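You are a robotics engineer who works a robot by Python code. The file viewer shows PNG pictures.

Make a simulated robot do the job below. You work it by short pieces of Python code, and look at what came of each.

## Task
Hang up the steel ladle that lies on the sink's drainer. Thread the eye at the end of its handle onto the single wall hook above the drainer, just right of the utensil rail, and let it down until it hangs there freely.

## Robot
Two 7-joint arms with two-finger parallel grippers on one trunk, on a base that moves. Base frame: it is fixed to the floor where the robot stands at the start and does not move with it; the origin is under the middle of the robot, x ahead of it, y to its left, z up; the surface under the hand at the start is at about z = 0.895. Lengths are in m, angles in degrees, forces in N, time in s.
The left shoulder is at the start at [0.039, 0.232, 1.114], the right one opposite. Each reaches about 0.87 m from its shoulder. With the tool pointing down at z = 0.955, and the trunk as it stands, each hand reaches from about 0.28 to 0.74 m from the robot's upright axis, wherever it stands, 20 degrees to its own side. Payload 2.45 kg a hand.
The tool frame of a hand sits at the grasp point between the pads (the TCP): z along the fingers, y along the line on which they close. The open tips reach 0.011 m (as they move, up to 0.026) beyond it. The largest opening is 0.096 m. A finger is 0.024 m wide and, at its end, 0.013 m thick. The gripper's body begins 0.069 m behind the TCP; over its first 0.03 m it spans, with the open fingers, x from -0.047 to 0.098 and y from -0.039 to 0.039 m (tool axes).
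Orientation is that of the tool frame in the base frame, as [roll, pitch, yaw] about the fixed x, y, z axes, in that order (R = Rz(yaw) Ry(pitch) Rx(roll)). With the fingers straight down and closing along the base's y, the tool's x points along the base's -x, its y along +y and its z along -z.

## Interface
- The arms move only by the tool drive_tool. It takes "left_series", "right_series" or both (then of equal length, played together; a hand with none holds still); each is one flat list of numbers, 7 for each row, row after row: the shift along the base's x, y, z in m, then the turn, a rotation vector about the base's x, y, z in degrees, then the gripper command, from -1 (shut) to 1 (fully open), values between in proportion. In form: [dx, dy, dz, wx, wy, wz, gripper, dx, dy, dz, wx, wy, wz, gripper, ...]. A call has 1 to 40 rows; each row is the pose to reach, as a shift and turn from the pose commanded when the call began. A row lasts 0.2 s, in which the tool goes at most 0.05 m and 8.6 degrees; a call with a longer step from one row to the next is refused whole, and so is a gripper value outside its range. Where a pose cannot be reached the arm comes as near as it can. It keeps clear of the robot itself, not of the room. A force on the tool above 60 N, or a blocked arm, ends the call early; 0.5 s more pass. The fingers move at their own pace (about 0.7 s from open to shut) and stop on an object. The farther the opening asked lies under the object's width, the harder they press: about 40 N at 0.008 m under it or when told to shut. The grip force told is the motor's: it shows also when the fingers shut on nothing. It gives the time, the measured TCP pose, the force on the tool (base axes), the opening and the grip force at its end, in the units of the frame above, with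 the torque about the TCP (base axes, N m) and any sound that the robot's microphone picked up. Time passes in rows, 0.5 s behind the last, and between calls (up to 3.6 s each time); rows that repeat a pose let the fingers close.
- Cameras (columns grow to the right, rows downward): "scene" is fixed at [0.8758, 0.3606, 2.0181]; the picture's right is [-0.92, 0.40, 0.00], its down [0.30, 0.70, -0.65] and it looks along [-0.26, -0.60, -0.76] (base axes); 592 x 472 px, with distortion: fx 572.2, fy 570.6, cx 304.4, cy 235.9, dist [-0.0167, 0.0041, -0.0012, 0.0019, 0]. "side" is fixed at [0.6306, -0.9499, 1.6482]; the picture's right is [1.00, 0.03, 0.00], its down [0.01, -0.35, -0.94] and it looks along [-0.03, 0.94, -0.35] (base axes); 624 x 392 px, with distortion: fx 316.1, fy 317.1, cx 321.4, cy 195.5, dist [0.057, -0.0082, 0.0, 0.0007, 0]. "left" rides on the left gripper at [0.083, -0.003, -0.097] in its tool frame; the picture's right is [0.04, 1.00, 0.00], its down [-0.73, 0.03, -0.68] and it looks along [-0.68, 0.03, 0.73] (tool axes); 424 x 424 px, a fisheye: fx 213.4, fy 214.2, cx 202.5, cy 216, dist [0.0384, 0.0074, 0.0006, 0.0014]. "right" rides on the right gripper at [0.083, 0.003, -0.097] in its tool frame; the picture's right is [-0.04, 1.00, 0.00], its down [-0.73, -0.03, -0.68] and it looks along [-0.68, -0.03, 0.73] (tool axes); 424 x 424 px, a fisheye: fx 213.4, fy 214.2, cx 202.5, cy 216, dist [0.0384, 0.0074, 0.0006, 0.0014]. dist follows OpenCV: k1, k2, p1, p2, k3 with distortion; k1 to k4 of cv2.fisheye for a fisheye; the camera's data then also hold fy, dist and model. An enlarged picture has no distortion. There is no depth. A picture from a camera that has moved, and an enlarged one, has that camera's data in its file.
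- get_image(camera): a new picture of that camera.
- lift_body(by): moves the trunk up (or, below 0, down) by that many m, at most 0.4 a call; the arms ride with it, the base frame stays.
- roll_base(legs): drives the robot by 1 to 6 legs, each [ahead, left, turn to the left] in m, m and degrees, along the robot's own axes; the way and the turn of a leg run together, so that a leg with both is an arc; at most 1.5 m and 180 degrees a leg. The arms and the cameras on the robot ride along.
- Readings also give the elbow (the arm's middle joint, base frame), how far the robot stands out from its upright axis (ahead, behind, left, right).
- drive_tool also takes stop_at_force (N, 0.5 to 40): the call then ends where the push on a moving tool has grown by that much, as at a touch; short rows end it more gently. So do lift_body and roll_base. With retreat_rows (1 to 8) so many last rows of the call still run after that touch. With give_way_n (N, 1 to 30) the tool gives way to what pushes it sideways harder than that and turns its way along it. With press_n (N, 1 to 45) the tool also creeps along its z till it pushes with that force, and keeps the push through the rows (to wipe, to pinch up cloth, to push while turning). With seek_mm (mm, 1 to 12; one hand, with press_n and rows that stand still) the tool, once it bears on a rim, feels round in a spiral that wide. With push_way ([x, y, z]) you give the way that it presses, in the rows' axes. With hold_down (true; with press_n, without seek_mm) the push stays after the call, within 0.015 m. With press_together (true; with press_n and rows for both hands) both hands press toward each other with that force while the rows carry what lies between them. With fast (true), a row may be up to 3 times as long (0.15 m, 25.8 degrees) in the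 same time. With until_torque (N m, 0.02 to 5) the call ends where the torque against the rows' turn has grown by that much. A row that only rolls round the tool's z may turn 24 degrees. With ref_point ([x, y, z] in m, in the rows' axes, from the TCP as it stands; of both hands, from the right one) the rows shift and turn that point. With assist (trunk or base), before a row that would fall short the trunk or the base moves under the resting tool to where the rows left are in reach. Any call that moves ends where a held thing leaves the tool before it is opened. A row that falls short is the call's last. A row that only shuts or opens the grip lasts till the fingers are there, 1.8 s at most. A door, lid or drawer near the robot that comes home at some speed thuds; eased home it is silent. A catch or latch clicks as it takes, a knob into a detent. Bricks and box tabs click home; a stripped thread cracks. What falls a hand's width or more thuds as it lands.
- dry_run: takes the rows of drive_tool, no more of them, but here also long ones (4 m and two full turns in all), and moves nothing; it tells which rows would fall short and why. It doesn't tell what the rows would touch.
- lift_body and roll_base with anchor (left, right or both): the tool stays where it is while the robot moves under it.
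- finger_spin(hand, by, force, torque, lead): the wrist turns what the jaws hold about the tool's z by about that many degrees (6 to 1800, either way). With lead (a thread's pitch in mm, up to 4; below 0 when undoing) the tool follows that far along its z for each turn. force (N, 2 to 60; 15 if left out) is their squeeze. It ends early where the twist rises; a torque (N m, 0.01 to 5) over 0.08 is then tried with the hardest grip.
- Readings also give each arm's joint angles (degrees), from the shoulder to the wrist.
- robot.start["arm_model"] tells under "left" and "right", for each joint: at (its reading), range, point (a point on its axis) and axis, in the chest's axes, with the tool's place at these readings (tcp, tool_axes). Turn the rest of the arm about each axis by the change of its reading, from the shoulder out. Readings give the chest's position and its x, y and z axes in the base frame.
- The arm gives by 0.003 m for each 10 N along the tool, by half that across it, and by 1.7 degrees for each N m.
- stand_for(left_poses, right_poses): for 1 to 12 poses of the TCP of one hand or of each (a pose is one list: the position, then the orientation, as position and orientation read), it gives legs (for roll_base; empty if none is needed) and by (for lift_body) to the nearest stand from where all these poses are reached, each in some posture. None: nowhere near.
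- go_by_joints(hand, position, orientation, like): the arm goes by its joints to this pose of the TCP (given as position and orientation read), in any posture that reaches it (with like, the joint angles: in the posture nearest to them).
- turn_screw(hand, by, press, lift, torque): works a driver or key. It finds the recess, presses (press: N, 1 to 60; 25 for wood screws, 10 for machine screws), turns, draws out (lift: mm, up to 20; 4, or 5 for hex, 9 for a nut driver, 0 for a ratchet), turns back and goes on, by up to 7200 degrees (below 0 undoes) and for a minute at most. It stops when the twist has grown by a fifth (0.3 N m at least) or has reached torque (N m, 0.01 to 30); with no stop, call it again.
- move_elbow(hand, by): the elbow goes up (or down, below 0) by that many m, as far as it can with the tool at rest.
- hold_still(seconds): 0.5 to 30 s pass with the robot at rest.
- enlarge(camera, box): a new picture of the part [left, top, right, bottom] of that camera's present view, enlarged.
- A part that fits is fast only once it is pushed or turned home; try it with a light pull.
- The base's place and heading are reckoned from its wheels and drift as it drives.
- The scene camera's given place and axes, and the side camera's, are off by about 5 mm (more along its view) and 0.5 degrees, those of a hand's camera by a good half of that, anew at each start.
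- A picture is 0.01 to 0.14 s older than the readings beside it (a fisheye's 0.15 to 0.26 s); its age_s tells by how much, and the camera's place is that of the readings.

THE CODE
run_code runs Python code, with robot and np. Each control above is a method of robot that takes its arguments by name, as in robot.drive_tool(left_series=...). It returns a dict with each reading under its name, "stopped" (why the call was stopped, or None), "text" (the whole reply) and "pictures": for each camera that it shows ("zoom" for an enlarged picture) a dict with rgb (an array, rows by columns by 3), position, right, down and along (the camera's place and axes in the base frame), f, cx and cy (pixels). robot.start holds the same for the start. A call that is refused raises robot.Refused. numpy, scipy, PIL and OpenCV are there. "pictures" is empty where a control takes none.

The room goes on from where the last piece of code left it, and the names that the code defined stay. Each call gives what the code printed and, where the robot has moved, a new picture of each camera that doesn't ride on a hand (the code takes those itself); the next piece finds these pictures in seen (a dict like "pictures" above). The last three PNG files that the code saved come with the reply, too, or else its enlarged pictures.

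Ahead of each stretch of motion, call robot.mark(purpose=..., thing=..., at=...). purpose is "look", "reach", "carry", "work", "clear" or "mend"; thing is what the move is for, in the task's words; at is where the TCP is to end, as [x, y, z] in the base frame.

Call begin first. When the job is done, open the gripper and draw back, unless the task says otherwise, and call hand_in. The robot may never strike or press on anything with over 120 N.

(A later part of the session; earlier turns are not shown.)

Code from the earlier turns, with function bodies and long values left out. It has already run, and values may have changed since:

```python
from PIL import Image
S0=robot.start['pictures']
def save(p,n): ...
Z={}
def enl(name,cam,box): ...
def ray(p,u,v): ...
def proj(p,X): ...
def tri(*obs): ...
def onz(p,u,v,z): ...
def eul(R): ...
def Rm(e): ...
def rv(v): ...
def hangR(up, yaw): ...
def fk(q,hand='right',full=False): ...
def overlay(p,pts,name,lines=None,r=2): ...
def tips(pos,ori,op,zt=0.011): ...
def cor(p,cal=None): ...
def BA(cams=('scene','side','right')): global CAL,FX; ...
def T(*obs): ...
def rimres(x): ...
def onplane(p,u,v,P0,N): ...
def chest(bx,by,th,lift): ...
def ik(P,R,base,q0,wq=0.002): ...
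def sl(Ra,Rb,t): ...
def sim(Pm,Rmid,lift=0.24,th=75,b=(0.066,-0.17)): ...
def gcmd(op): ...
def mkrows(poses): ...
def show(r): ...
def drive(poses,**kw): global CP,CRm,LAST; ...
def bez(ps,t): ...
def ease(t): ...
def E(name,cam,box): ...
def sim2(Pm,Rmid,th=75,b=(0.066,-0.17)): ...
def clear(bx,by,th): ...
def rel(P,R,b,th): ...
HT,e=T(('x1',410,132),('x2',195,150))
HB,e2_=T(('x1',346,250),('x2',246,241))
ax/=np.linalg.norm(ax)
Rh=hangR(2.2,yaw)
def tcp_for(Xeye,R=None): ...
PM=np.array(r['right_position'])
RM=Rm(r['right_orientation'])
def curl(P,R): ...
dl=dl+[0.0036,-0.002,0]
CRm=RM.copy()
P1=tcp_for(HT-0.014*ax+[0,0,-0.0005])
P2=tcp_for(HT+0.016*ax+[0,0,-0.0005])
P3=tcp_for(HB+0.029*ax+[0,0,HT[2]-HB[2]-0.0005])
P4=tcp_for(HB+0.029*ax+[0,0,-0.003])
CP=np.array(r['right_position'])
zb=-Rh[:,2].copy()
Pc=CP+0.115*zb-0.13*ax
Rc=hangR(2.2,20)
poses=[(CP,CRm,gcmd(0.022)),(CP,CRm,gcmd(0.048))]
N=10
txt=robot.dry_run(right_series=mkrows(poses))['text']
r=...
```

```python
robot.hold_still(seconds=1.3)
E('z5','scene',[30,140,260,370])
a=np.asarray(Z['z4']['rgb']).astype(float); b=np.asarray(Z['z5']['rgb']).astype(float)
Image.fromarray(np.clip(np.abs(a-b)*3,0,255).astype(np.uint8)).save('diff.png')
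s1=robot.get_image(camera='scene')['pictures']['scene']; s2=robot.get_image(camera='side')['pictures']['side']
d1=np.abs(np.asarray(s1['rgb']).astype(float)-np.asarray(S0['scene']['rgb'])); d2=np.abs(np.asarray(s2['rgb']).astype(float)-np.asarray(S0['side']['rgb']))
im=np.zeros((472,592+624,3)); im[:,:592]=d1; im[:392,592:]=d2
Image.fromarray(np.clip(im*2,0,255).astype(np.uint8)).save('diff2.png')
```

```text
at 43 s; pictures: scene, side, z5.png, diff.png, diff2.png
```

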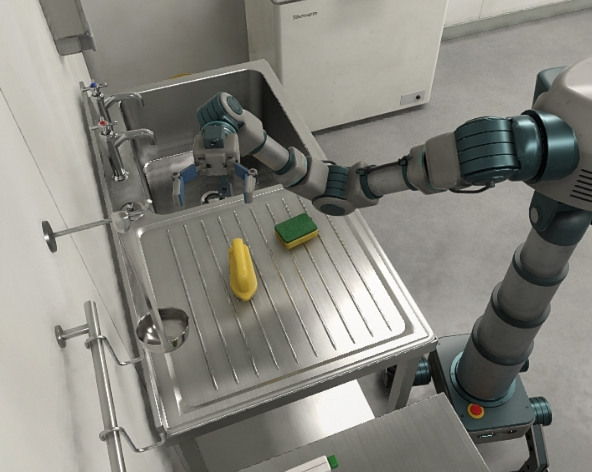

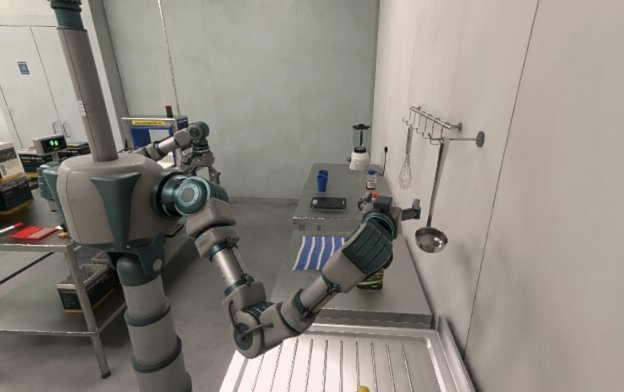

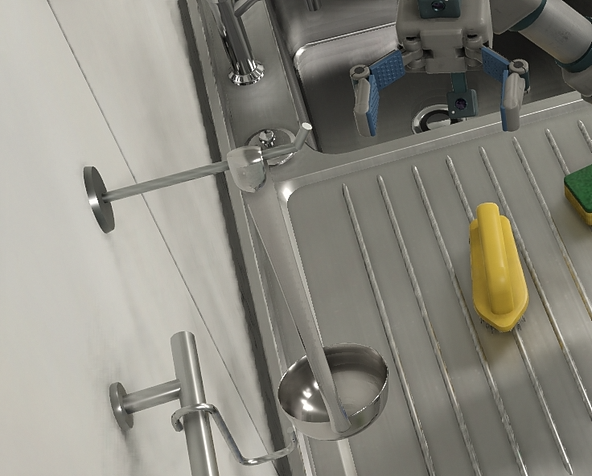

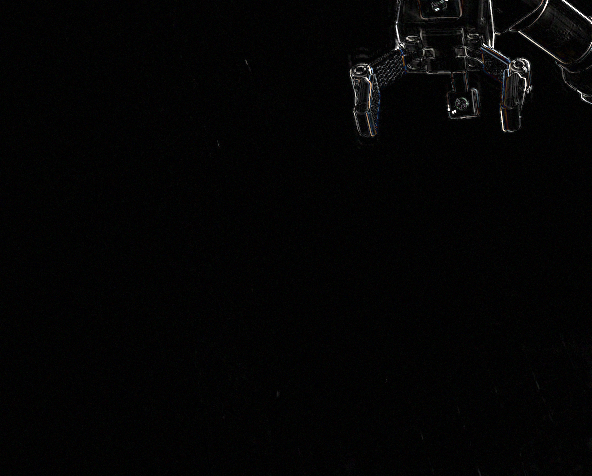

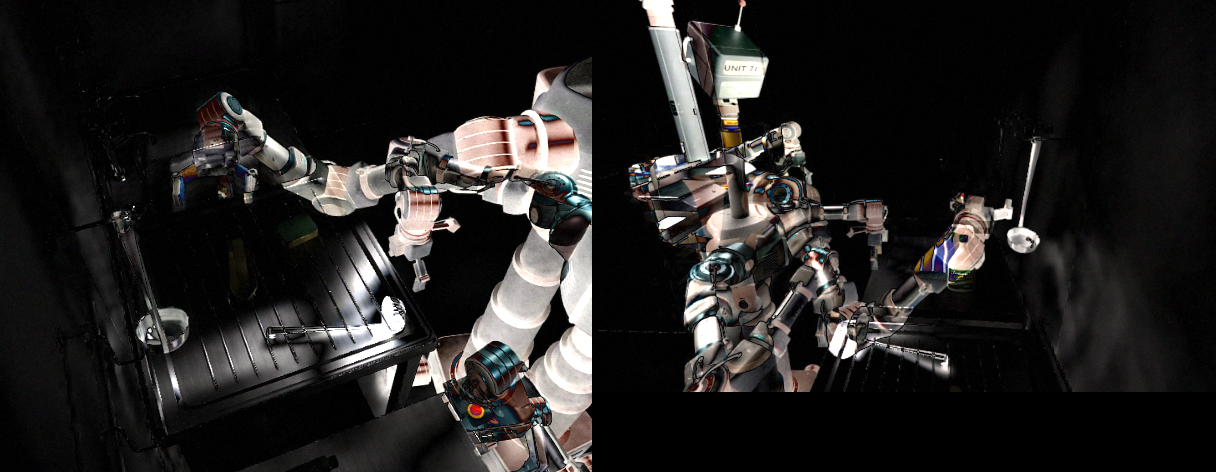

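Request:
hand_in()

```text
Handed in.
```

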